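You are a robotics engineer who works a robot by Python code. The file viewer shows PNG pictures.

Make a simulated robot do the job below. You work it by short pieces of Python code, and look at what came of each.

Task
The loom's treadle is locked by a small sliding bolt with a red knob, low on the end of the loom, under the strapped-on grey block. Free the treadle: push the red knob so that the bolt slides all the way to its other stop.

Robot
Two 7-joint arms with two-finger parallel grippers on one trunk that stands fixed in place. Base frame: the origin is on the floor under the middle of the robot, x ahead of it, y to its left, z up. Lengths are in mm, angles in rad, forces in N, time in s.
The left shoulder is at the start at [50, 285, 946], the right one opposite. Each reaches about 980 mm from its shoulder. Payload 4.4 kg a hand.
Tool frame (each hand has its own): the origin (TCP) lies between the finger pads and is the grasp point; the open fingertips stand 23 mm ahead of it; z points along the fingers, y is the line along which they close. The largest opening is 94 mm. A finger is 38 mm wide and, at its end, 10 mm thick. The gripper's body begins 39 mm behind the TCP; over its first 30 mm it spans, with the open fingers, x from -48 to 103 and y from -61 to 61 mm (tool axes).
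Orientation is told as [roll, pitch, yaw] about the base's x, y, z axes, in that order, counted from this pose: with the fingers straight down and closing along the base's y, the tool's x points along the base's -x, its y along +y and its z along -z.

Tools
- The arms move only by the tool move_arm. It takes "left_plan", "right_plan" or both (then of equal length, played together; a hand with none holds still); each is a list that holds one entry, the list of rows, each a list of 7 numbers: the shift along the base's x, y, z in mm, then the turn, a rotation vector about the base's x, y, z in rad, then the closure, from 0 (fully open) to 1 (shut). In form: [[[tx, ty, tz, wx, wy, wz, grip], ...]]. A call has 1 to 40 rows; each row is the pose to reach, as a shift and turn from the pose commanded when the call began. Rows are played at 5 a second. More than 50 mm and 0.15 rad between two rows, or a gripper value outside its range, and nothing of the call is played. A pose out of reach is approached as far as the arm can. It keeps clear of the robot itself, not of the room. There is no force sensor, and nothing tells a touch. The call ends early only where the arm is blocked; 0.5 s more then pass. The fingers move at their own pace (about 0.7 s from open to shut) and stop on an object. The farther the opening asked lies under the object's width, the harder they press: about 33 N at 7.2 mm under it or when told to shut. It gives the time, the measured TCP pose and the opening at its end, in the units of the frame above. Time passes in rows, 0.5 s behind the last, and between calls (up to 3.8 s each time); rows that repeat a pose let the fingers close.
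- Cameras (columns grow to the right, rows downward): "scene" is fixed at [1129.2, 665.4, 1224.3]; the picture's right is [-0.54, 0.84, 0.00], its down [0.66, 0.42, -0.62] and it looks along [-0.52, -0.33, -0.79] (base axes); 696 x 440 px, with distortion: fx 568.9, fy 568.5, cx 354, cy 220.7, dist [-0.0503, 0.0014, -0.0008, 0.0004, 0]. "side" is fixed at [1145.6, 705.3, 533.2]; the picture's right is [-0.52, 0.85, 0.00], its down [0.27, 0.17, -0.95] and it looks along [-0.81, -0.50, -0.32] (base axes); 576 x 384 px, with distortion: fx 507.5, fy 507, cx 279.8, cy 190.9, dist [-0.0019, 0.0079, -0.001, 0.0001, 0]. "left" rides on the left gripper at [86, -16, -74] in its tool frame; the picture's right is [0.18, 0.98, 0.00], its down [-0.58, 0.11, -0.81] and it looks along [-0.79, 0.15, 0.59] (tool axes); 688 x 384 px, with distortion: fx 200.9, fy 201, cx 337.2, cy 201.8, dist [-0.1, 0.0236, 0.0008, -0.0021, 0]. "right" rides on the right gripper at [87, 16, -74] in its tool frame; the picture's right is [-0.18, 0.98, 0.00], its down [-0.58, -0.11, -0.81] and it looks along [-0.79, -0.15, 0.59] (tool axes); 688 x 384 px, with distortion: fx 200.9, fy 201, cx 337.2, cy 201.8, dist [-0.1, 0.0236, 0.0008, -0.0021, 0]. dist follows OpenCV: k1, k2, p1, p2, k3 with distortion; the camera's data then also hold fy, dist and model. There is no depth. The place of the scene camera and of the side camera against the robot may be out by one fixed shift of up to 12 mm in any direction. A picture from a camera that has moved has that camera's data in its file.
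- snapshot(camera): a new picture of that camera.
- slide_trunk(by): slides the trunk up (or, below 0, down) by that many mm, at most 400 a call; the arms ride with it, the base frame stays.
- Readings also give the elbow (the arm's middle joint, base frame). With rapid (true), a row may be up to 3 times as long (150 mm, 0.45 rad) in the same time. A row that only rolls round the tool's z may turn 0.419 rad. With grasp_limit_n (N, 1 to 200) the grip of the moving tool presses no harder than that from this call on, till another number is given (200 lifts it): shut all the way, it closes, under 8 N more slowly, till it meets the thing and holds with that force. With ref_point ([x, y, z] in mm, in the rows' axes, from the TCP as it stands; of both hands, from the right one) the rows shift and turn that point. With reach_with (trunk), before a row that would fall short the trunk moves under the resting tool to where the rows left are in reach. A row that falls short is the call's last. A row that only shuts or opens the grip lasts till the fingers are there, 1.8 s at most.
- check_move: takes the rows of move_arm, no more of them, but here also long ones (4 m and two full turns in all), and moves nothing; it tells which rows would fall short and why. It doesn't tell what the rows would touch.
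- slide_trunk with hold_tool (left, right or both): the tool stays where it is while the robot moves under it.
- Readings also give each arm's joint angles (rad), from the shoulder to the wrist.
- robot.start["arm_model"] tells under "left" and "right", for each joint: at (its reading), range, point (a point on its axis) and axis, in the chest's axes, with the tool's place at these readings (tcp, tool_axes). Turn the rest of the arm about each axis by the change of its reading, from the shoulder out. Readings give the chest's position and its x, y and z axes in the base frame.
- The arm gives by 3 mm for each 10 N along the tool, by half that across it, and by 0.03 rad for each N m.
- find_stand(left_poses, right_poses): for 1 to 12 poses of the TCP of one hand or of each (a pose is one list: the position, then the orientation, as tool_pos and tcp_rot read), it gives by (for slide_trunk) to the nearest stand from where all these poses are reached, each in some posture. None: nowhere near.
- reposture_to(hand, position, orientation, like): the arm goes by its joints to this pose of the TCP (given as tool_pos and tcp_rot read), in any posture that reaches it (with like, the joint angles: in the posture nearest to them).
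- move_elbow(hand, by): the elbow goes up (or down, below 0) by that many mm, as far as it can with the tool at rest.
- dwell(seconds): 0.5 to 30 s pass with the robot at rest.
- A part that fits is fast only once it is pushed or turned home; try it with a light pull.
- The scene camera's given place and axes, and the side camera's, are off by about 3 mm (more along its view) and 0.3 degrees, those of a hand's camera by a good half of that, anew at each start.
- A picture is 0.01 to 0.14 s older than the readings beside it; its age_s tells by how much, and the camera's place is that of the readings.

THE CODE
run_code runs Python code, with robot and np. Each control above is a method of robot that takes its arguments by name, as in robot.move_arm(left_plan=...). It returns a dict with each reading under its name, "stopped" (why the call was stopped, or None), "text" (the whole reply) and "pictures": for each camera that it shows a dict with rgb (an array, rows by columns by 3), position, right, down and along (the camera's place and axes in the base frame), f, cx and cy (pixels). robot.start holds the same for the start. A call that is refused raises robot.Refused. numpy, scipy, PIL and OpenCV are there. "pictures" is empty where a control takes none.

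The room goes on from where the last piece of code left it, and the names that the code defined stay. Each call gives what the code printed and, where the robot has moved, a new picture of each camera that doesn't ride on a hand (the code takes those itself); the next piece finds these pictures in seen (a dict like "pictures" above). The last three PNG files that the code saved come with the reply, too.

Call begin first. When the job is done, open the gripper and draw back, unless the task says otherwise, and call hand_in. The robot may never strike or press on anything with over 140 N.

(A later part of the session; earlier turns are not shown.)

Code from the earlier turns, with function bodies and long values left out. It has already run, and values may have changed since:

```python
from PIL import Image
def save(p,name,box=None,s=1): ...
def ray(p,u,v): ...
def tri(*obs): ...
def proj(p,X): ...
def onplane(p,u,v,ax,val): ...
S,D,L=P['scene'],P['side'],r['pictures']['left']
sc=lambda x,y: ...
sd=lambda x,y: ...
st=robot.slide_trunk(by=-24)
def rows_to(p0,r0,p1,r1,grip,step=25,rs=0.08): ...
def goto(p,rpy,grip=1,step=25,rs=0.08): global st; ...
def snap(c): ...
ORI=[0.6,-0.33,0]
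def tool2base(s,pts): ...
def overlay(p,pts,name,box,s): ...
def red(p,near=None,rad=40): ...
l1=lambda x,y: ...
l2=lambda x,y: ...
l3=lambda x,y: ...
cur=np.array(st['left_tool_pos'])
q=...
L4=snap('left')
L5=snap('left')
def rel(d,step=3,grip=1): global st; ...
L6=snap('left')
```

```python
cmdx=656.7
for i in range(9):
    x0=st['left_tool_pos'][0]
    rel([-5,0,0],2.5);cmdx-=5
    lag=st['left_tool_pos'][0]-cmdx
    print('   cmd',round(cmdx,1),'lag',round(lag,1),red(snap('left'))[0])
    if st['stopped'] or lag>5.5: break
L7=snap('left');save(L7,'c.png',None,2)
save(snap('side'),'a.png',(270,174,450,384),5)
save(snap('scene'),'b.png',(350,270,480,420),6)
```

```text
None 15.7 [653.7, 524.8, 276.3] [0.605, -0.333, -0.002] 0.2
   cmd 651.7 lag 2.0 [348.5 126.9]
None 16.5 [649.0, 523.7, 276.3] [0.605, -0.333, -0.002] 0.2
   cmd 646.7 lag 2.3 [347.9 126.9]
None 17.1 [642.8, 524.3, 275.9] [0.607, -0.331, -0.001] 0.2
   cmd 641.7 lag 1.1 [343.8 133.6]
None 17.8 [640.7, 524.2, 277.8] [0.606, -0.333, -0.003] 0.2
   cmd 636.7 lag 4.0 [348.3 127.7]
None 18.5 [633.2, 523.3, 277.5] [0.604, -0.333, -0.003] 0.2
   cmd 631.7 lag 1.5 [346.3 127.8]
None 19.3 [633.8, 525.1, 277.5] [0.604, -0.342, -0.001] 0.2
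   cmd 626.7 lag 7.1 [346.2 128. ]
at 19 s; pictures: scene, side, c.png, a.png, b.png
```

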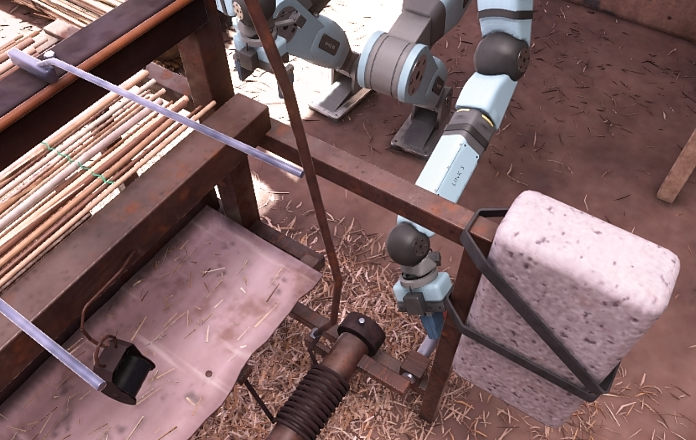

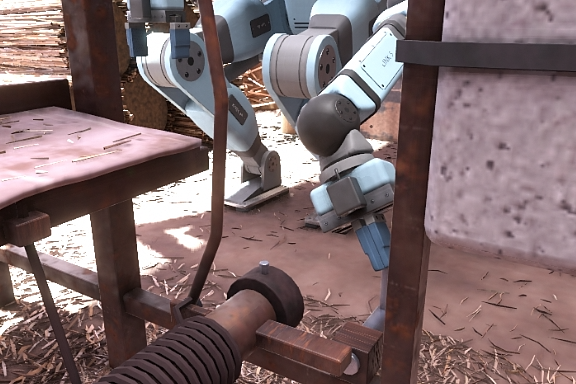

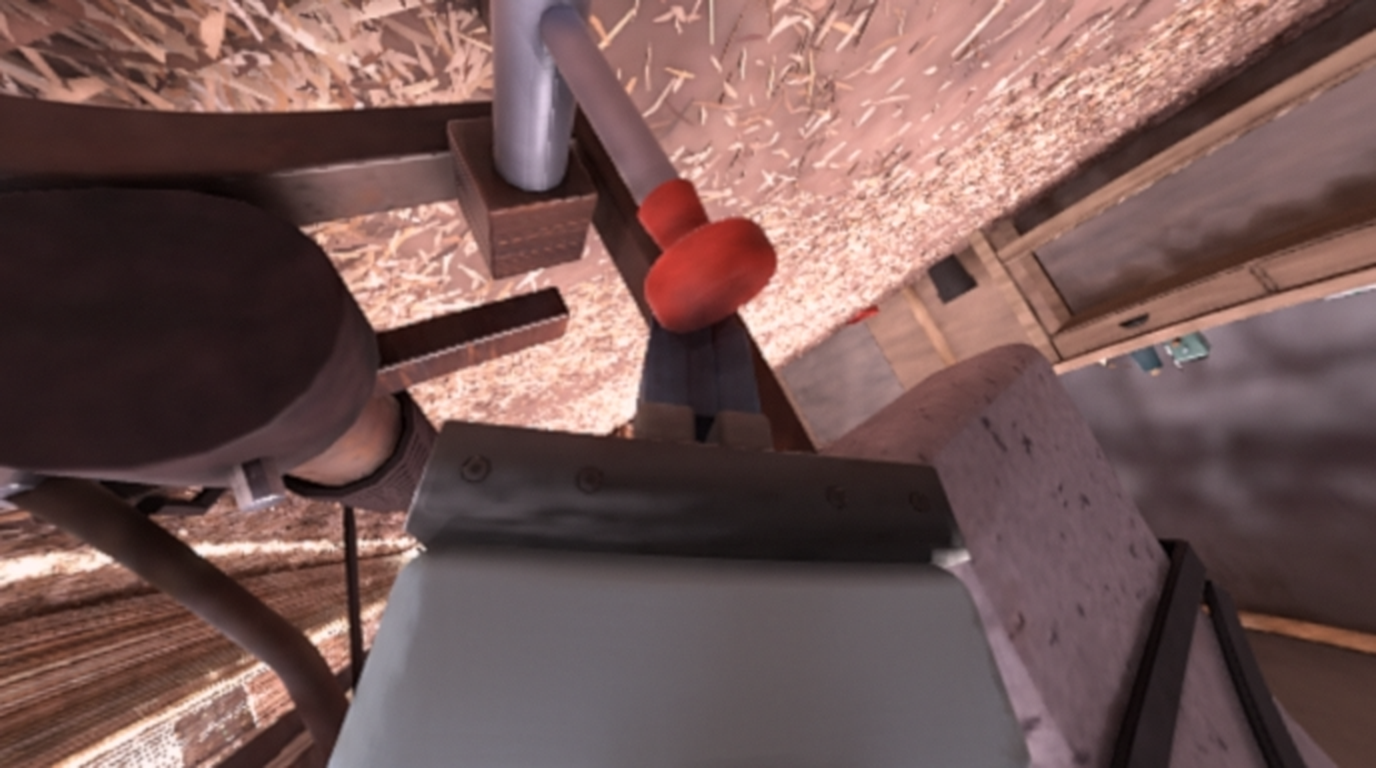

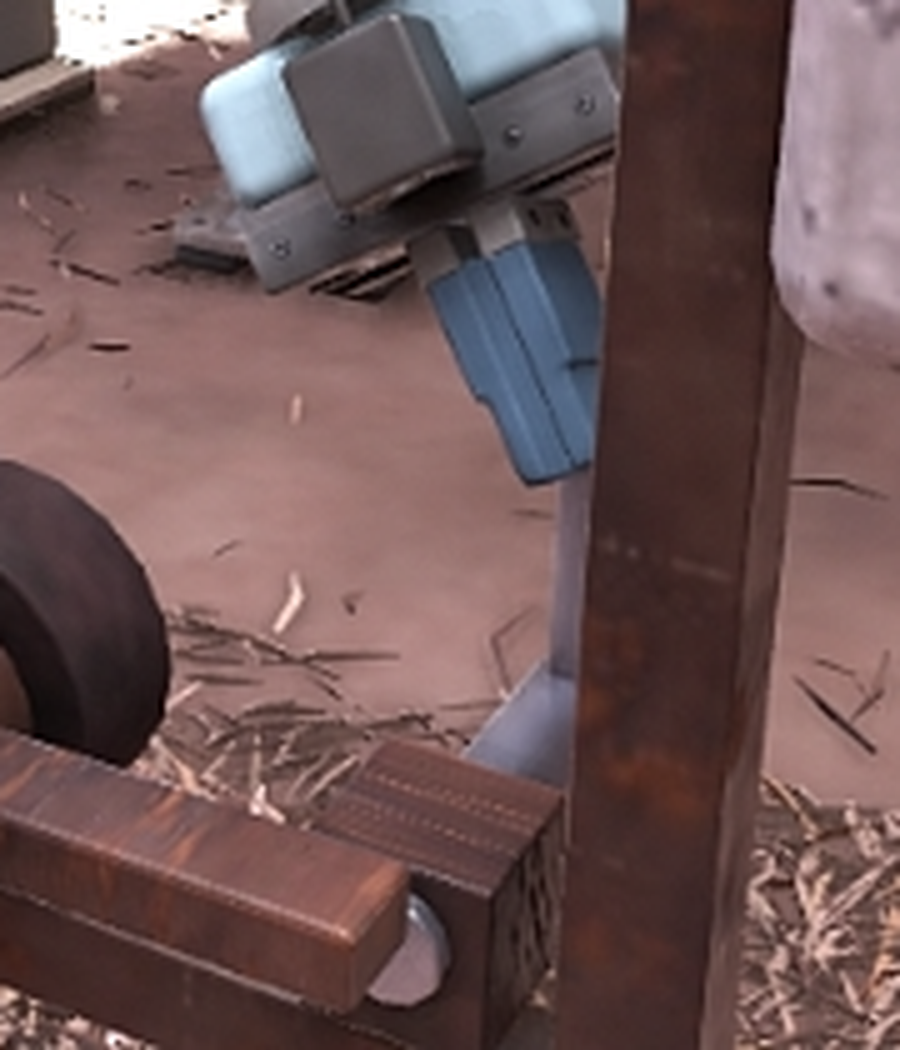

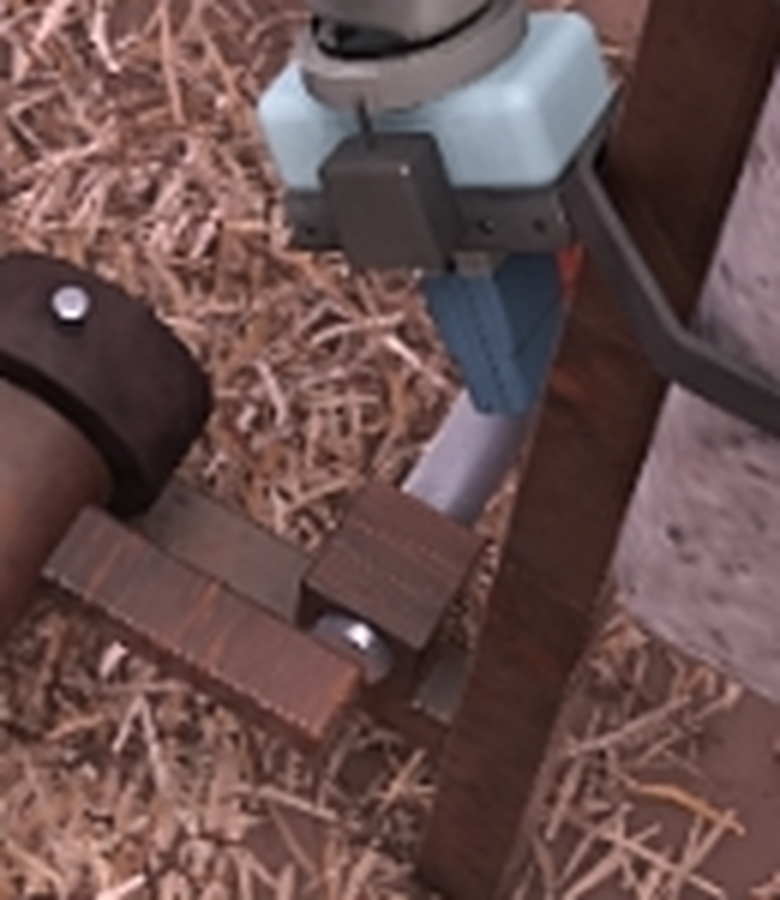

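```python
Da=snap('side');Sa=snap('scene')
rel([-3,0,0],1.5);cmdx-=3
q=robot.dwell(seconds=1);print(q['left_tool_pos'],q['left_tcp_rot'],cmdx)
Db=snap('side');Sb=snap('scene')
def pair(ps,box,s,name):
    ims=[Image.fromarray(p['rgb']).crop(box).resize(((box[2]-box[0])*s,(box[3]-box[1])*s),Image.LANCZOS) for p in ps]
    Image.fromarray(np.hstack([np.array(i) for i in ims])).save(name)
pair([Da,Db],(330,280,400,384),9,'a.png')
pair([Sa,Sb],(390,310,455,400),9,'b.png')
```

```text
None 19.9 [633.9, 523.9, 276.9] [0.604, -0.348, -0.005] 0.2
[633.7, 523.9, 277.1] [0.604, -0.348, -0.003] 623.7
at 21 s; pictures: scene, side, a.png, b.png
```

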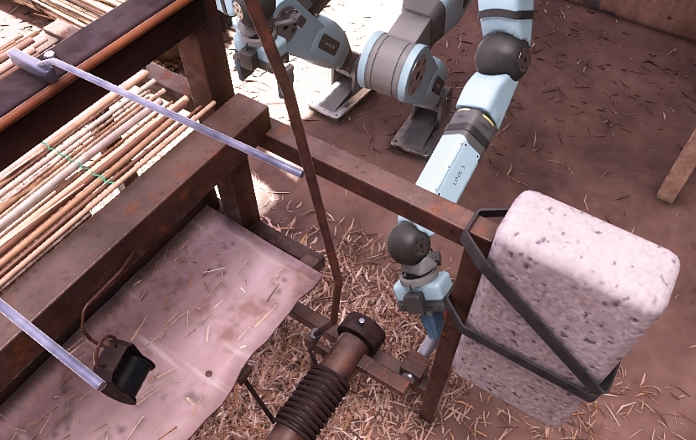

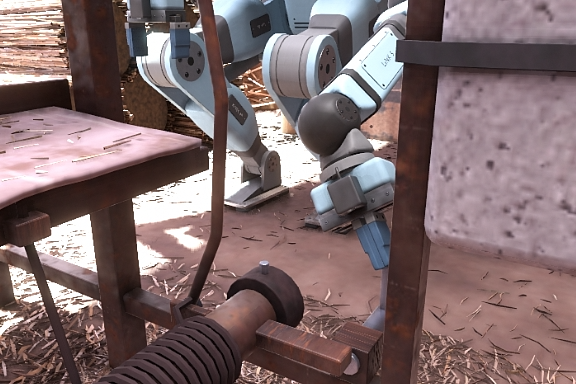

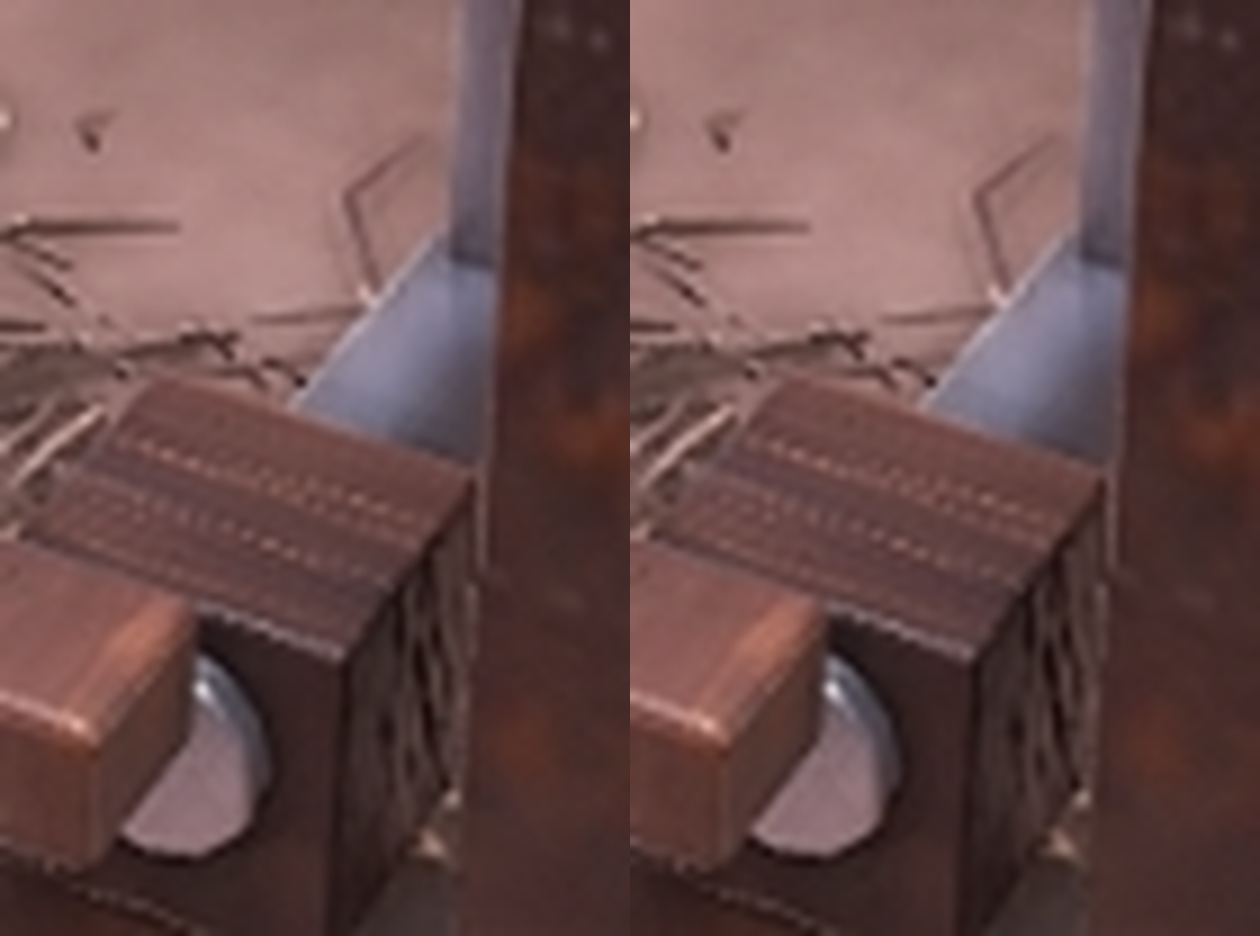

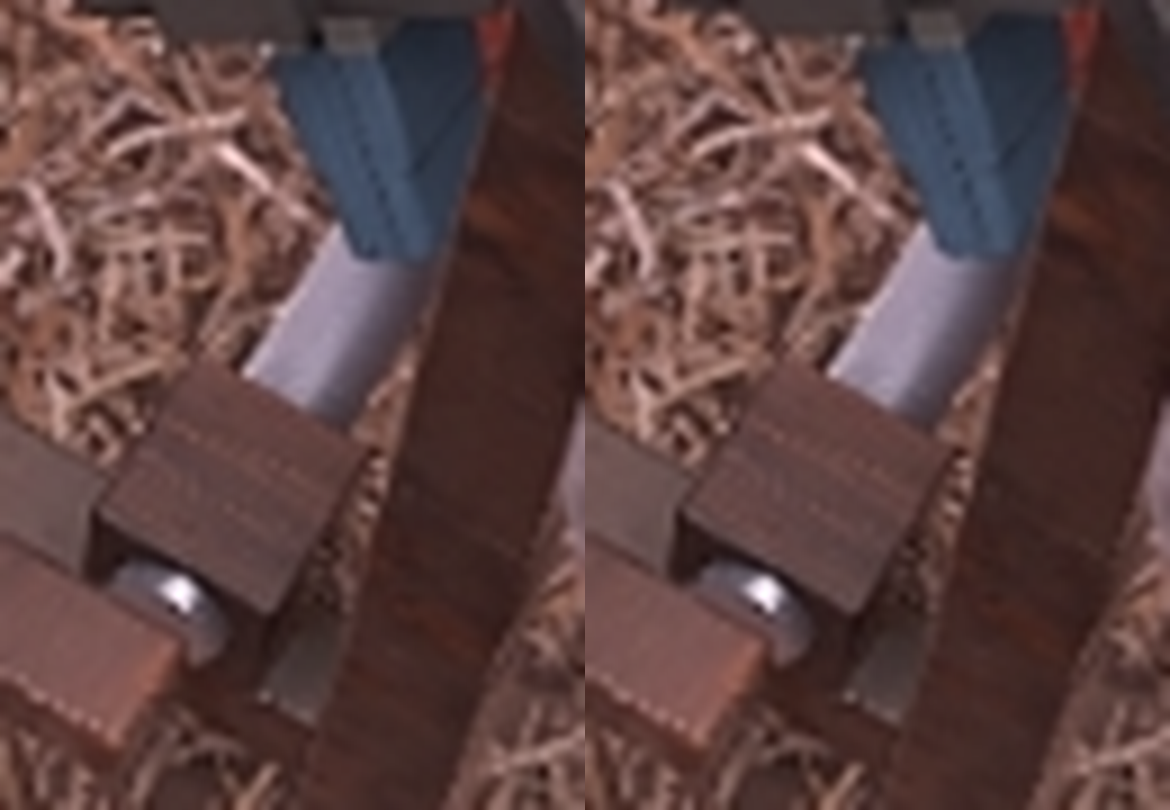

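```python
rel([22,-1,0],4)
rel([0,-35,48],8)
goto([550,480,350],ORI,step=15)
L8=snap('left');save(L8,'c.png',None,2)
print(red(L8))
Dc=snap('side');Sc=snap('scene')
pair([D,Db,Dc],(330,240,400,384),6,'a.png')
pair([S,Sb,Sc],(390,300,455,410),7,'b.png')
```

```text
None 22.5 [645.7, 523.0, 275.1] [0.604, -0.33, -0.002] 0.2
None 24.5 [645.4, 488.4, 323.3] [0.604, -0.33, -0.002] 0.2
None
time_s: 26.4
left_tool_pos: [550.5, 480.3, 350.3]
left_tcp_rot: [0.604, -0.33, -0.002]
left_finger_gap: 0.2
left_joint angles: [0.113, 0.368, -0.201, 1.424, -0.286, -1.302, 0.361]
left_elbow: [113.0, 433.0, 532.9]
right_tool_pos: [432.0, 2.0, 484.2]
right_tcp_rot: [0.001, 0.001, -0.002]
right_finger_gap: 94.0
right_joint angles: [0.637, 0.255, -1.22, 1.765, 0.689, -1.735, 1.265]
right_elbow: [300.3, -370.8, 594.7]
left joints allow a turn about the tool's z of: [4.189, -0.524]
trunk travel left (down, up): [-1.0, 562.0]
chest position: [0.2, -0.6, 921.4]
chest axes: [[1.0, 0.0, -0.0001], [0.0, 1.0, 0.0], [0.0001, 0.0, 1.0]]
(array([315.7, 117.2]), array([302, 102,  31,  30, 625], dtype=int32))
at 26 s; pictures: scene, side, c.png, a.png, b.png
```

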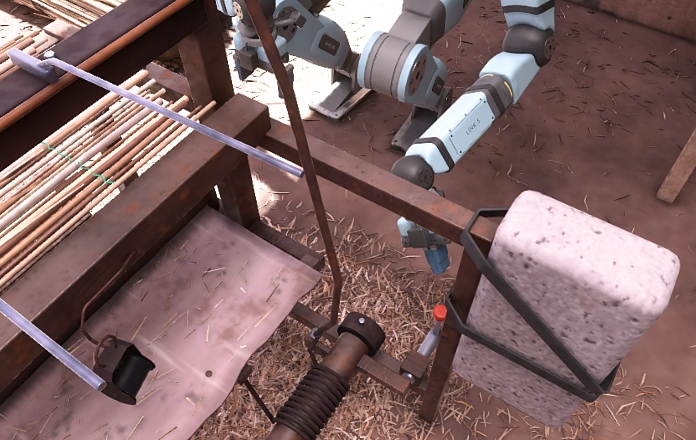

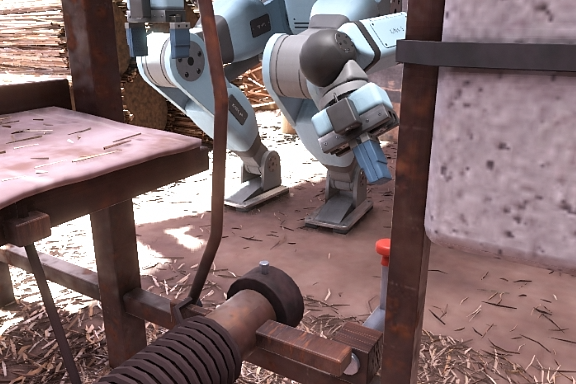

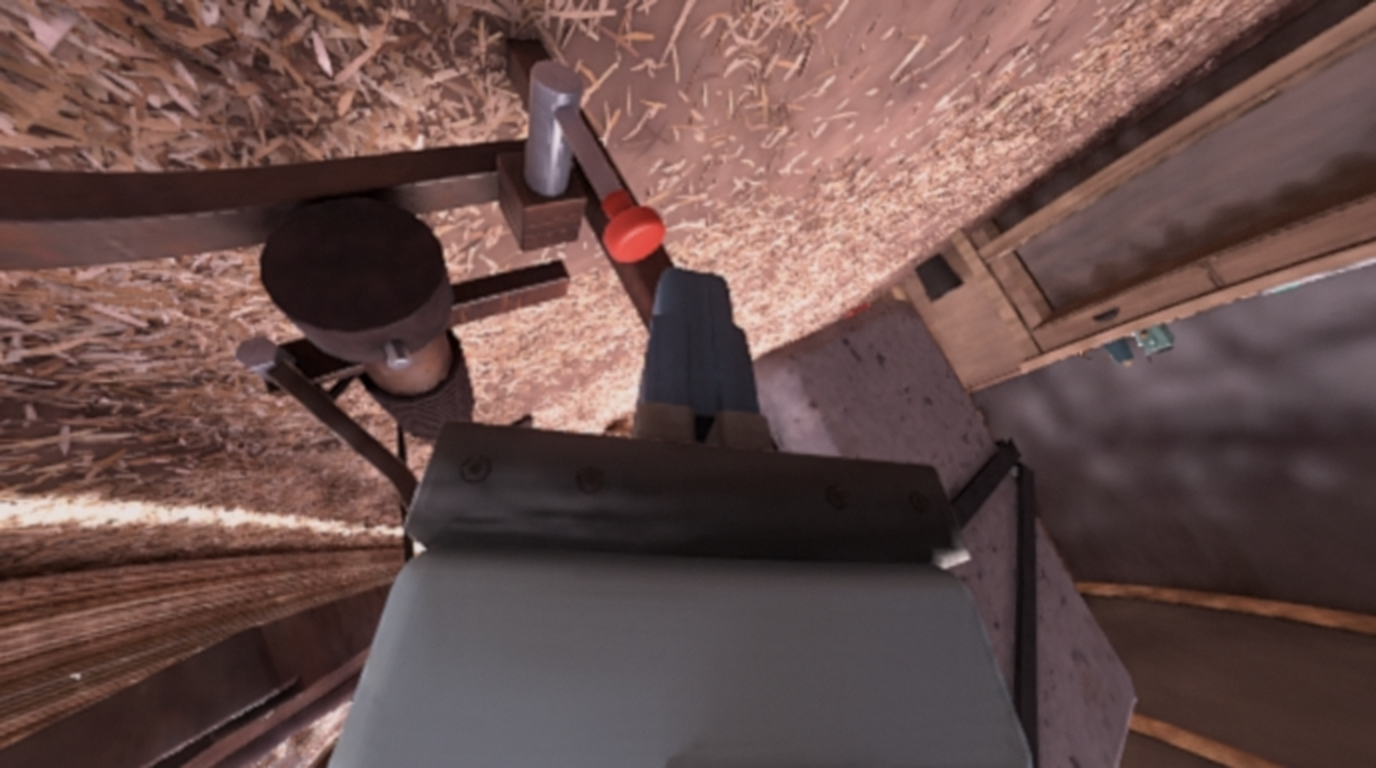

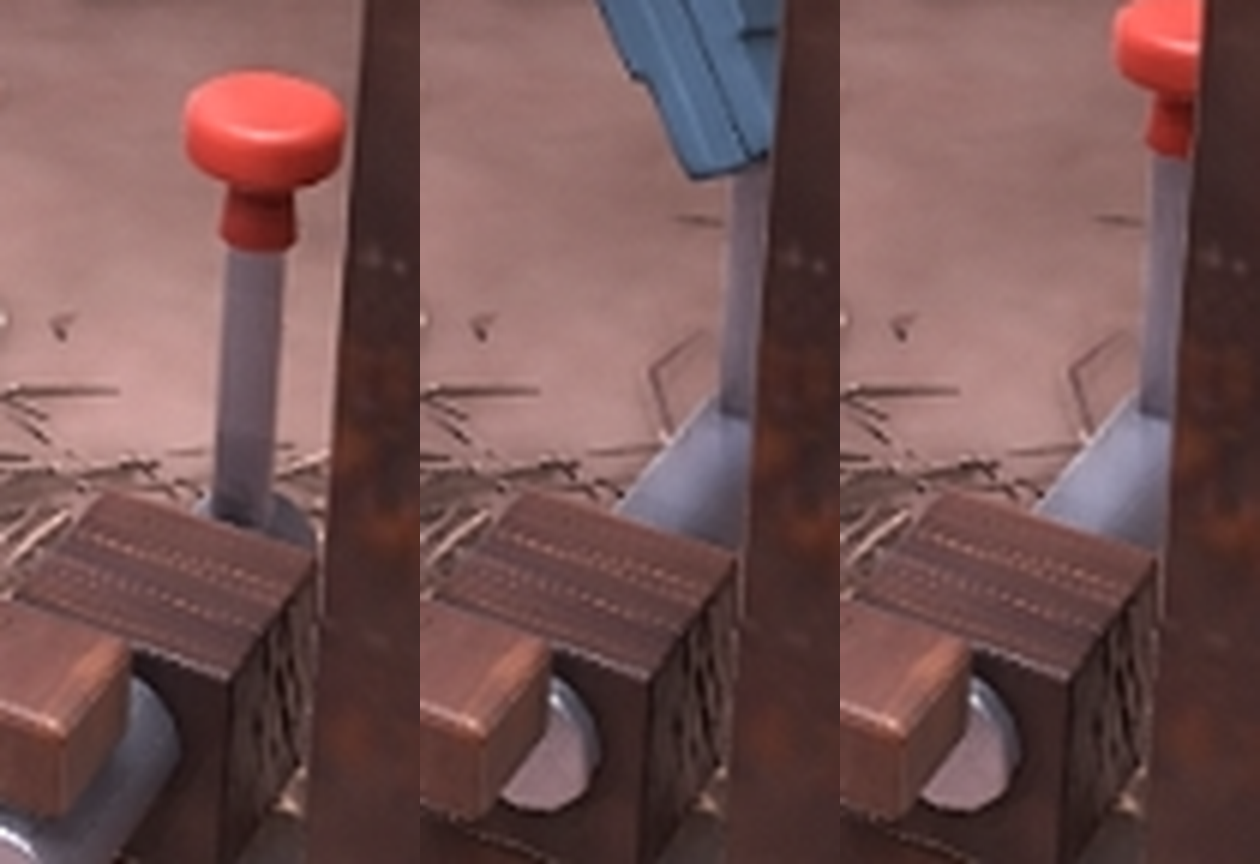

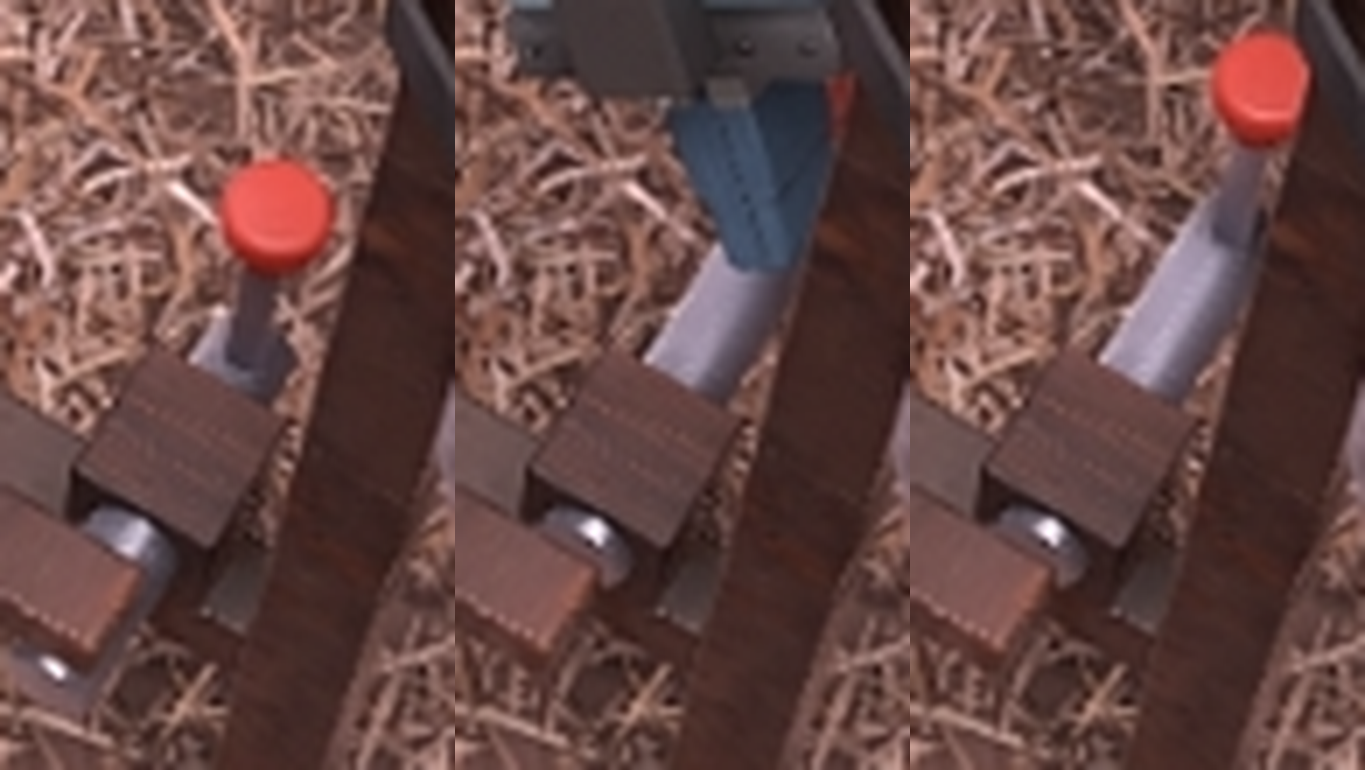

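```python
goto([450,430,430],[0.3,-0.15,0])
goto([380,390,460],[0,0,0],grip=0)
robot.dwell(seconds=2)
Dd=snap('side');Sd=snap('scene')
print(red(S),red(Sc),red(Sd))
print(onplane(S,390+277/7-.5,300+210/7-.5,2,279),onplane(Sd,390+(1263-910)/7-.5,300+83/7-.5,2,279))
pair([Db,Dd],(330,230,400,384),6,'a.png')
```

```text
None
time_s: 28.1
left_tool_pos: [449.5, 429.1, 430.0]
left_tcp_rot: [0.297, -0.153, 0.002]
left_finger_gap: 0.2
left_joint angles: [-0.093, 0.407, -0.075, 1.883, 0.08, -1.641, 0.178]
left_elbow: [33.7, 450.1, 535.4]
right_tool_pos: [432.0, 2.0, 484.2]
right_tcp_rot: [0.001, 0.001, -0.002]
right_finger_gap: 94.0
right_joint angles: [0.637, 0.255, -1.22, 1.765, 0.689, -1.735, 1.265]
right_elbow: [300.3, -370.8, 594.7]
left joints allow a turn about the tool's z of: [4.014, -0.349]
trunk travel left (down, up): [-1.0, 562.0]
chest position: [0.3, -0.6, 921.2]
chest axes: [[1.0, 0.0, -0.0001], [0.0, 1.0, -0.0001], [0.0001, 0.0001, 1.0]]
None
time_s: 29.5
left_tool_pos: [379.8, 390.4, 458.9]
left_tcp_rot: [0.0, 0.0, -0.002]
left_finger_gap: 93.9
left_joint angles: [-0.197, 0.356, 0.047, 2.054, 0.374, -1.841, 0.126]
left_elbow: [-6.0, 433.0, 530.0]
right_tool_pos: [432.0, 2.0, 484.3]
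right_tcp_rot: [0.001, 0.001, -0.002]
right_finger_gap: 94.0
right_joint angles: [0.637, 0.255, -1.22, 1.765, 0.689, -1.735, 1.265]
right_elbow: [300.3, -370.8, 594.7]
left joints allow a turn about the tool's z of: [3.84, -0.175]
trunk travel left (down, up): [-1.0, 562.0]
chest position: [0.2, -0.6, 921.2]
chest axes: [[1.0, 0.0, 0.0], [0.0, 1.0, 0.0], [0.0, 0.0, 1.0]]
(array([429.1, 329.7]), array([421, 322,  17,  16, 208], dtype=int32)) (array([439.4, 311.5]), array([433, 304,  14,  16, 179], dtype=int32)) (array([439.5, 311.6]), array([433, 304,  14,  16, 178], dtype=int32))
[643.9 520.2 279. ] [599.3 519.7 279. ]
at 32 s; pictures: scene, side, a.png
```

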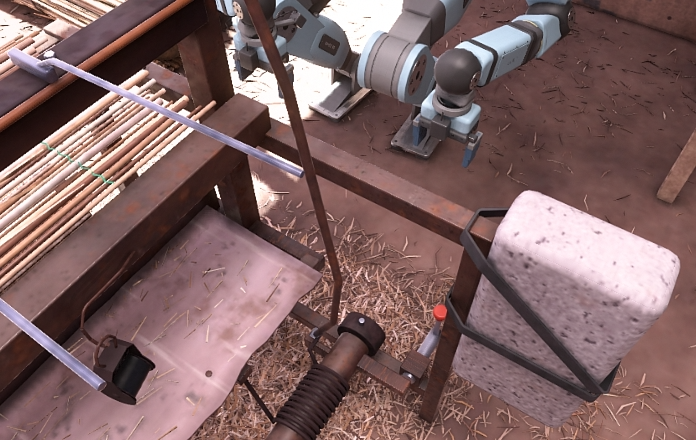

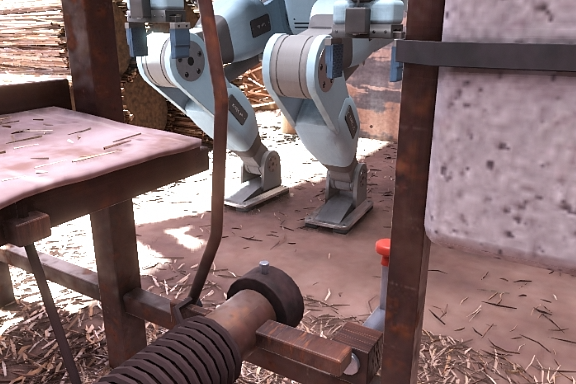

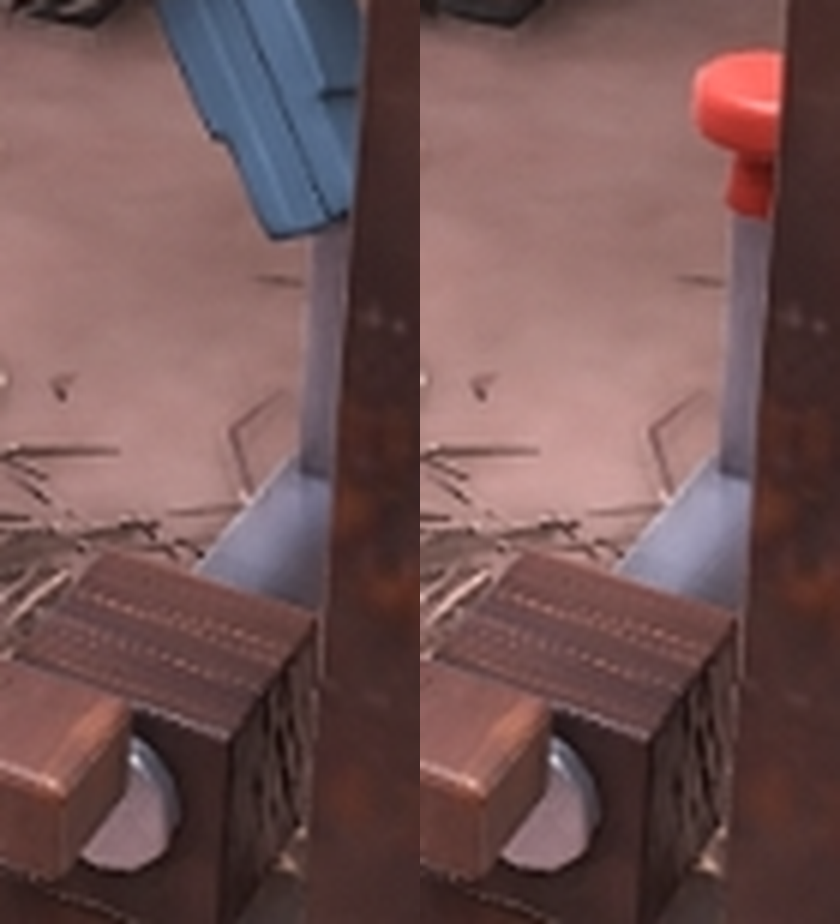

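Request:
hand_in()

```text
Handed in.
```

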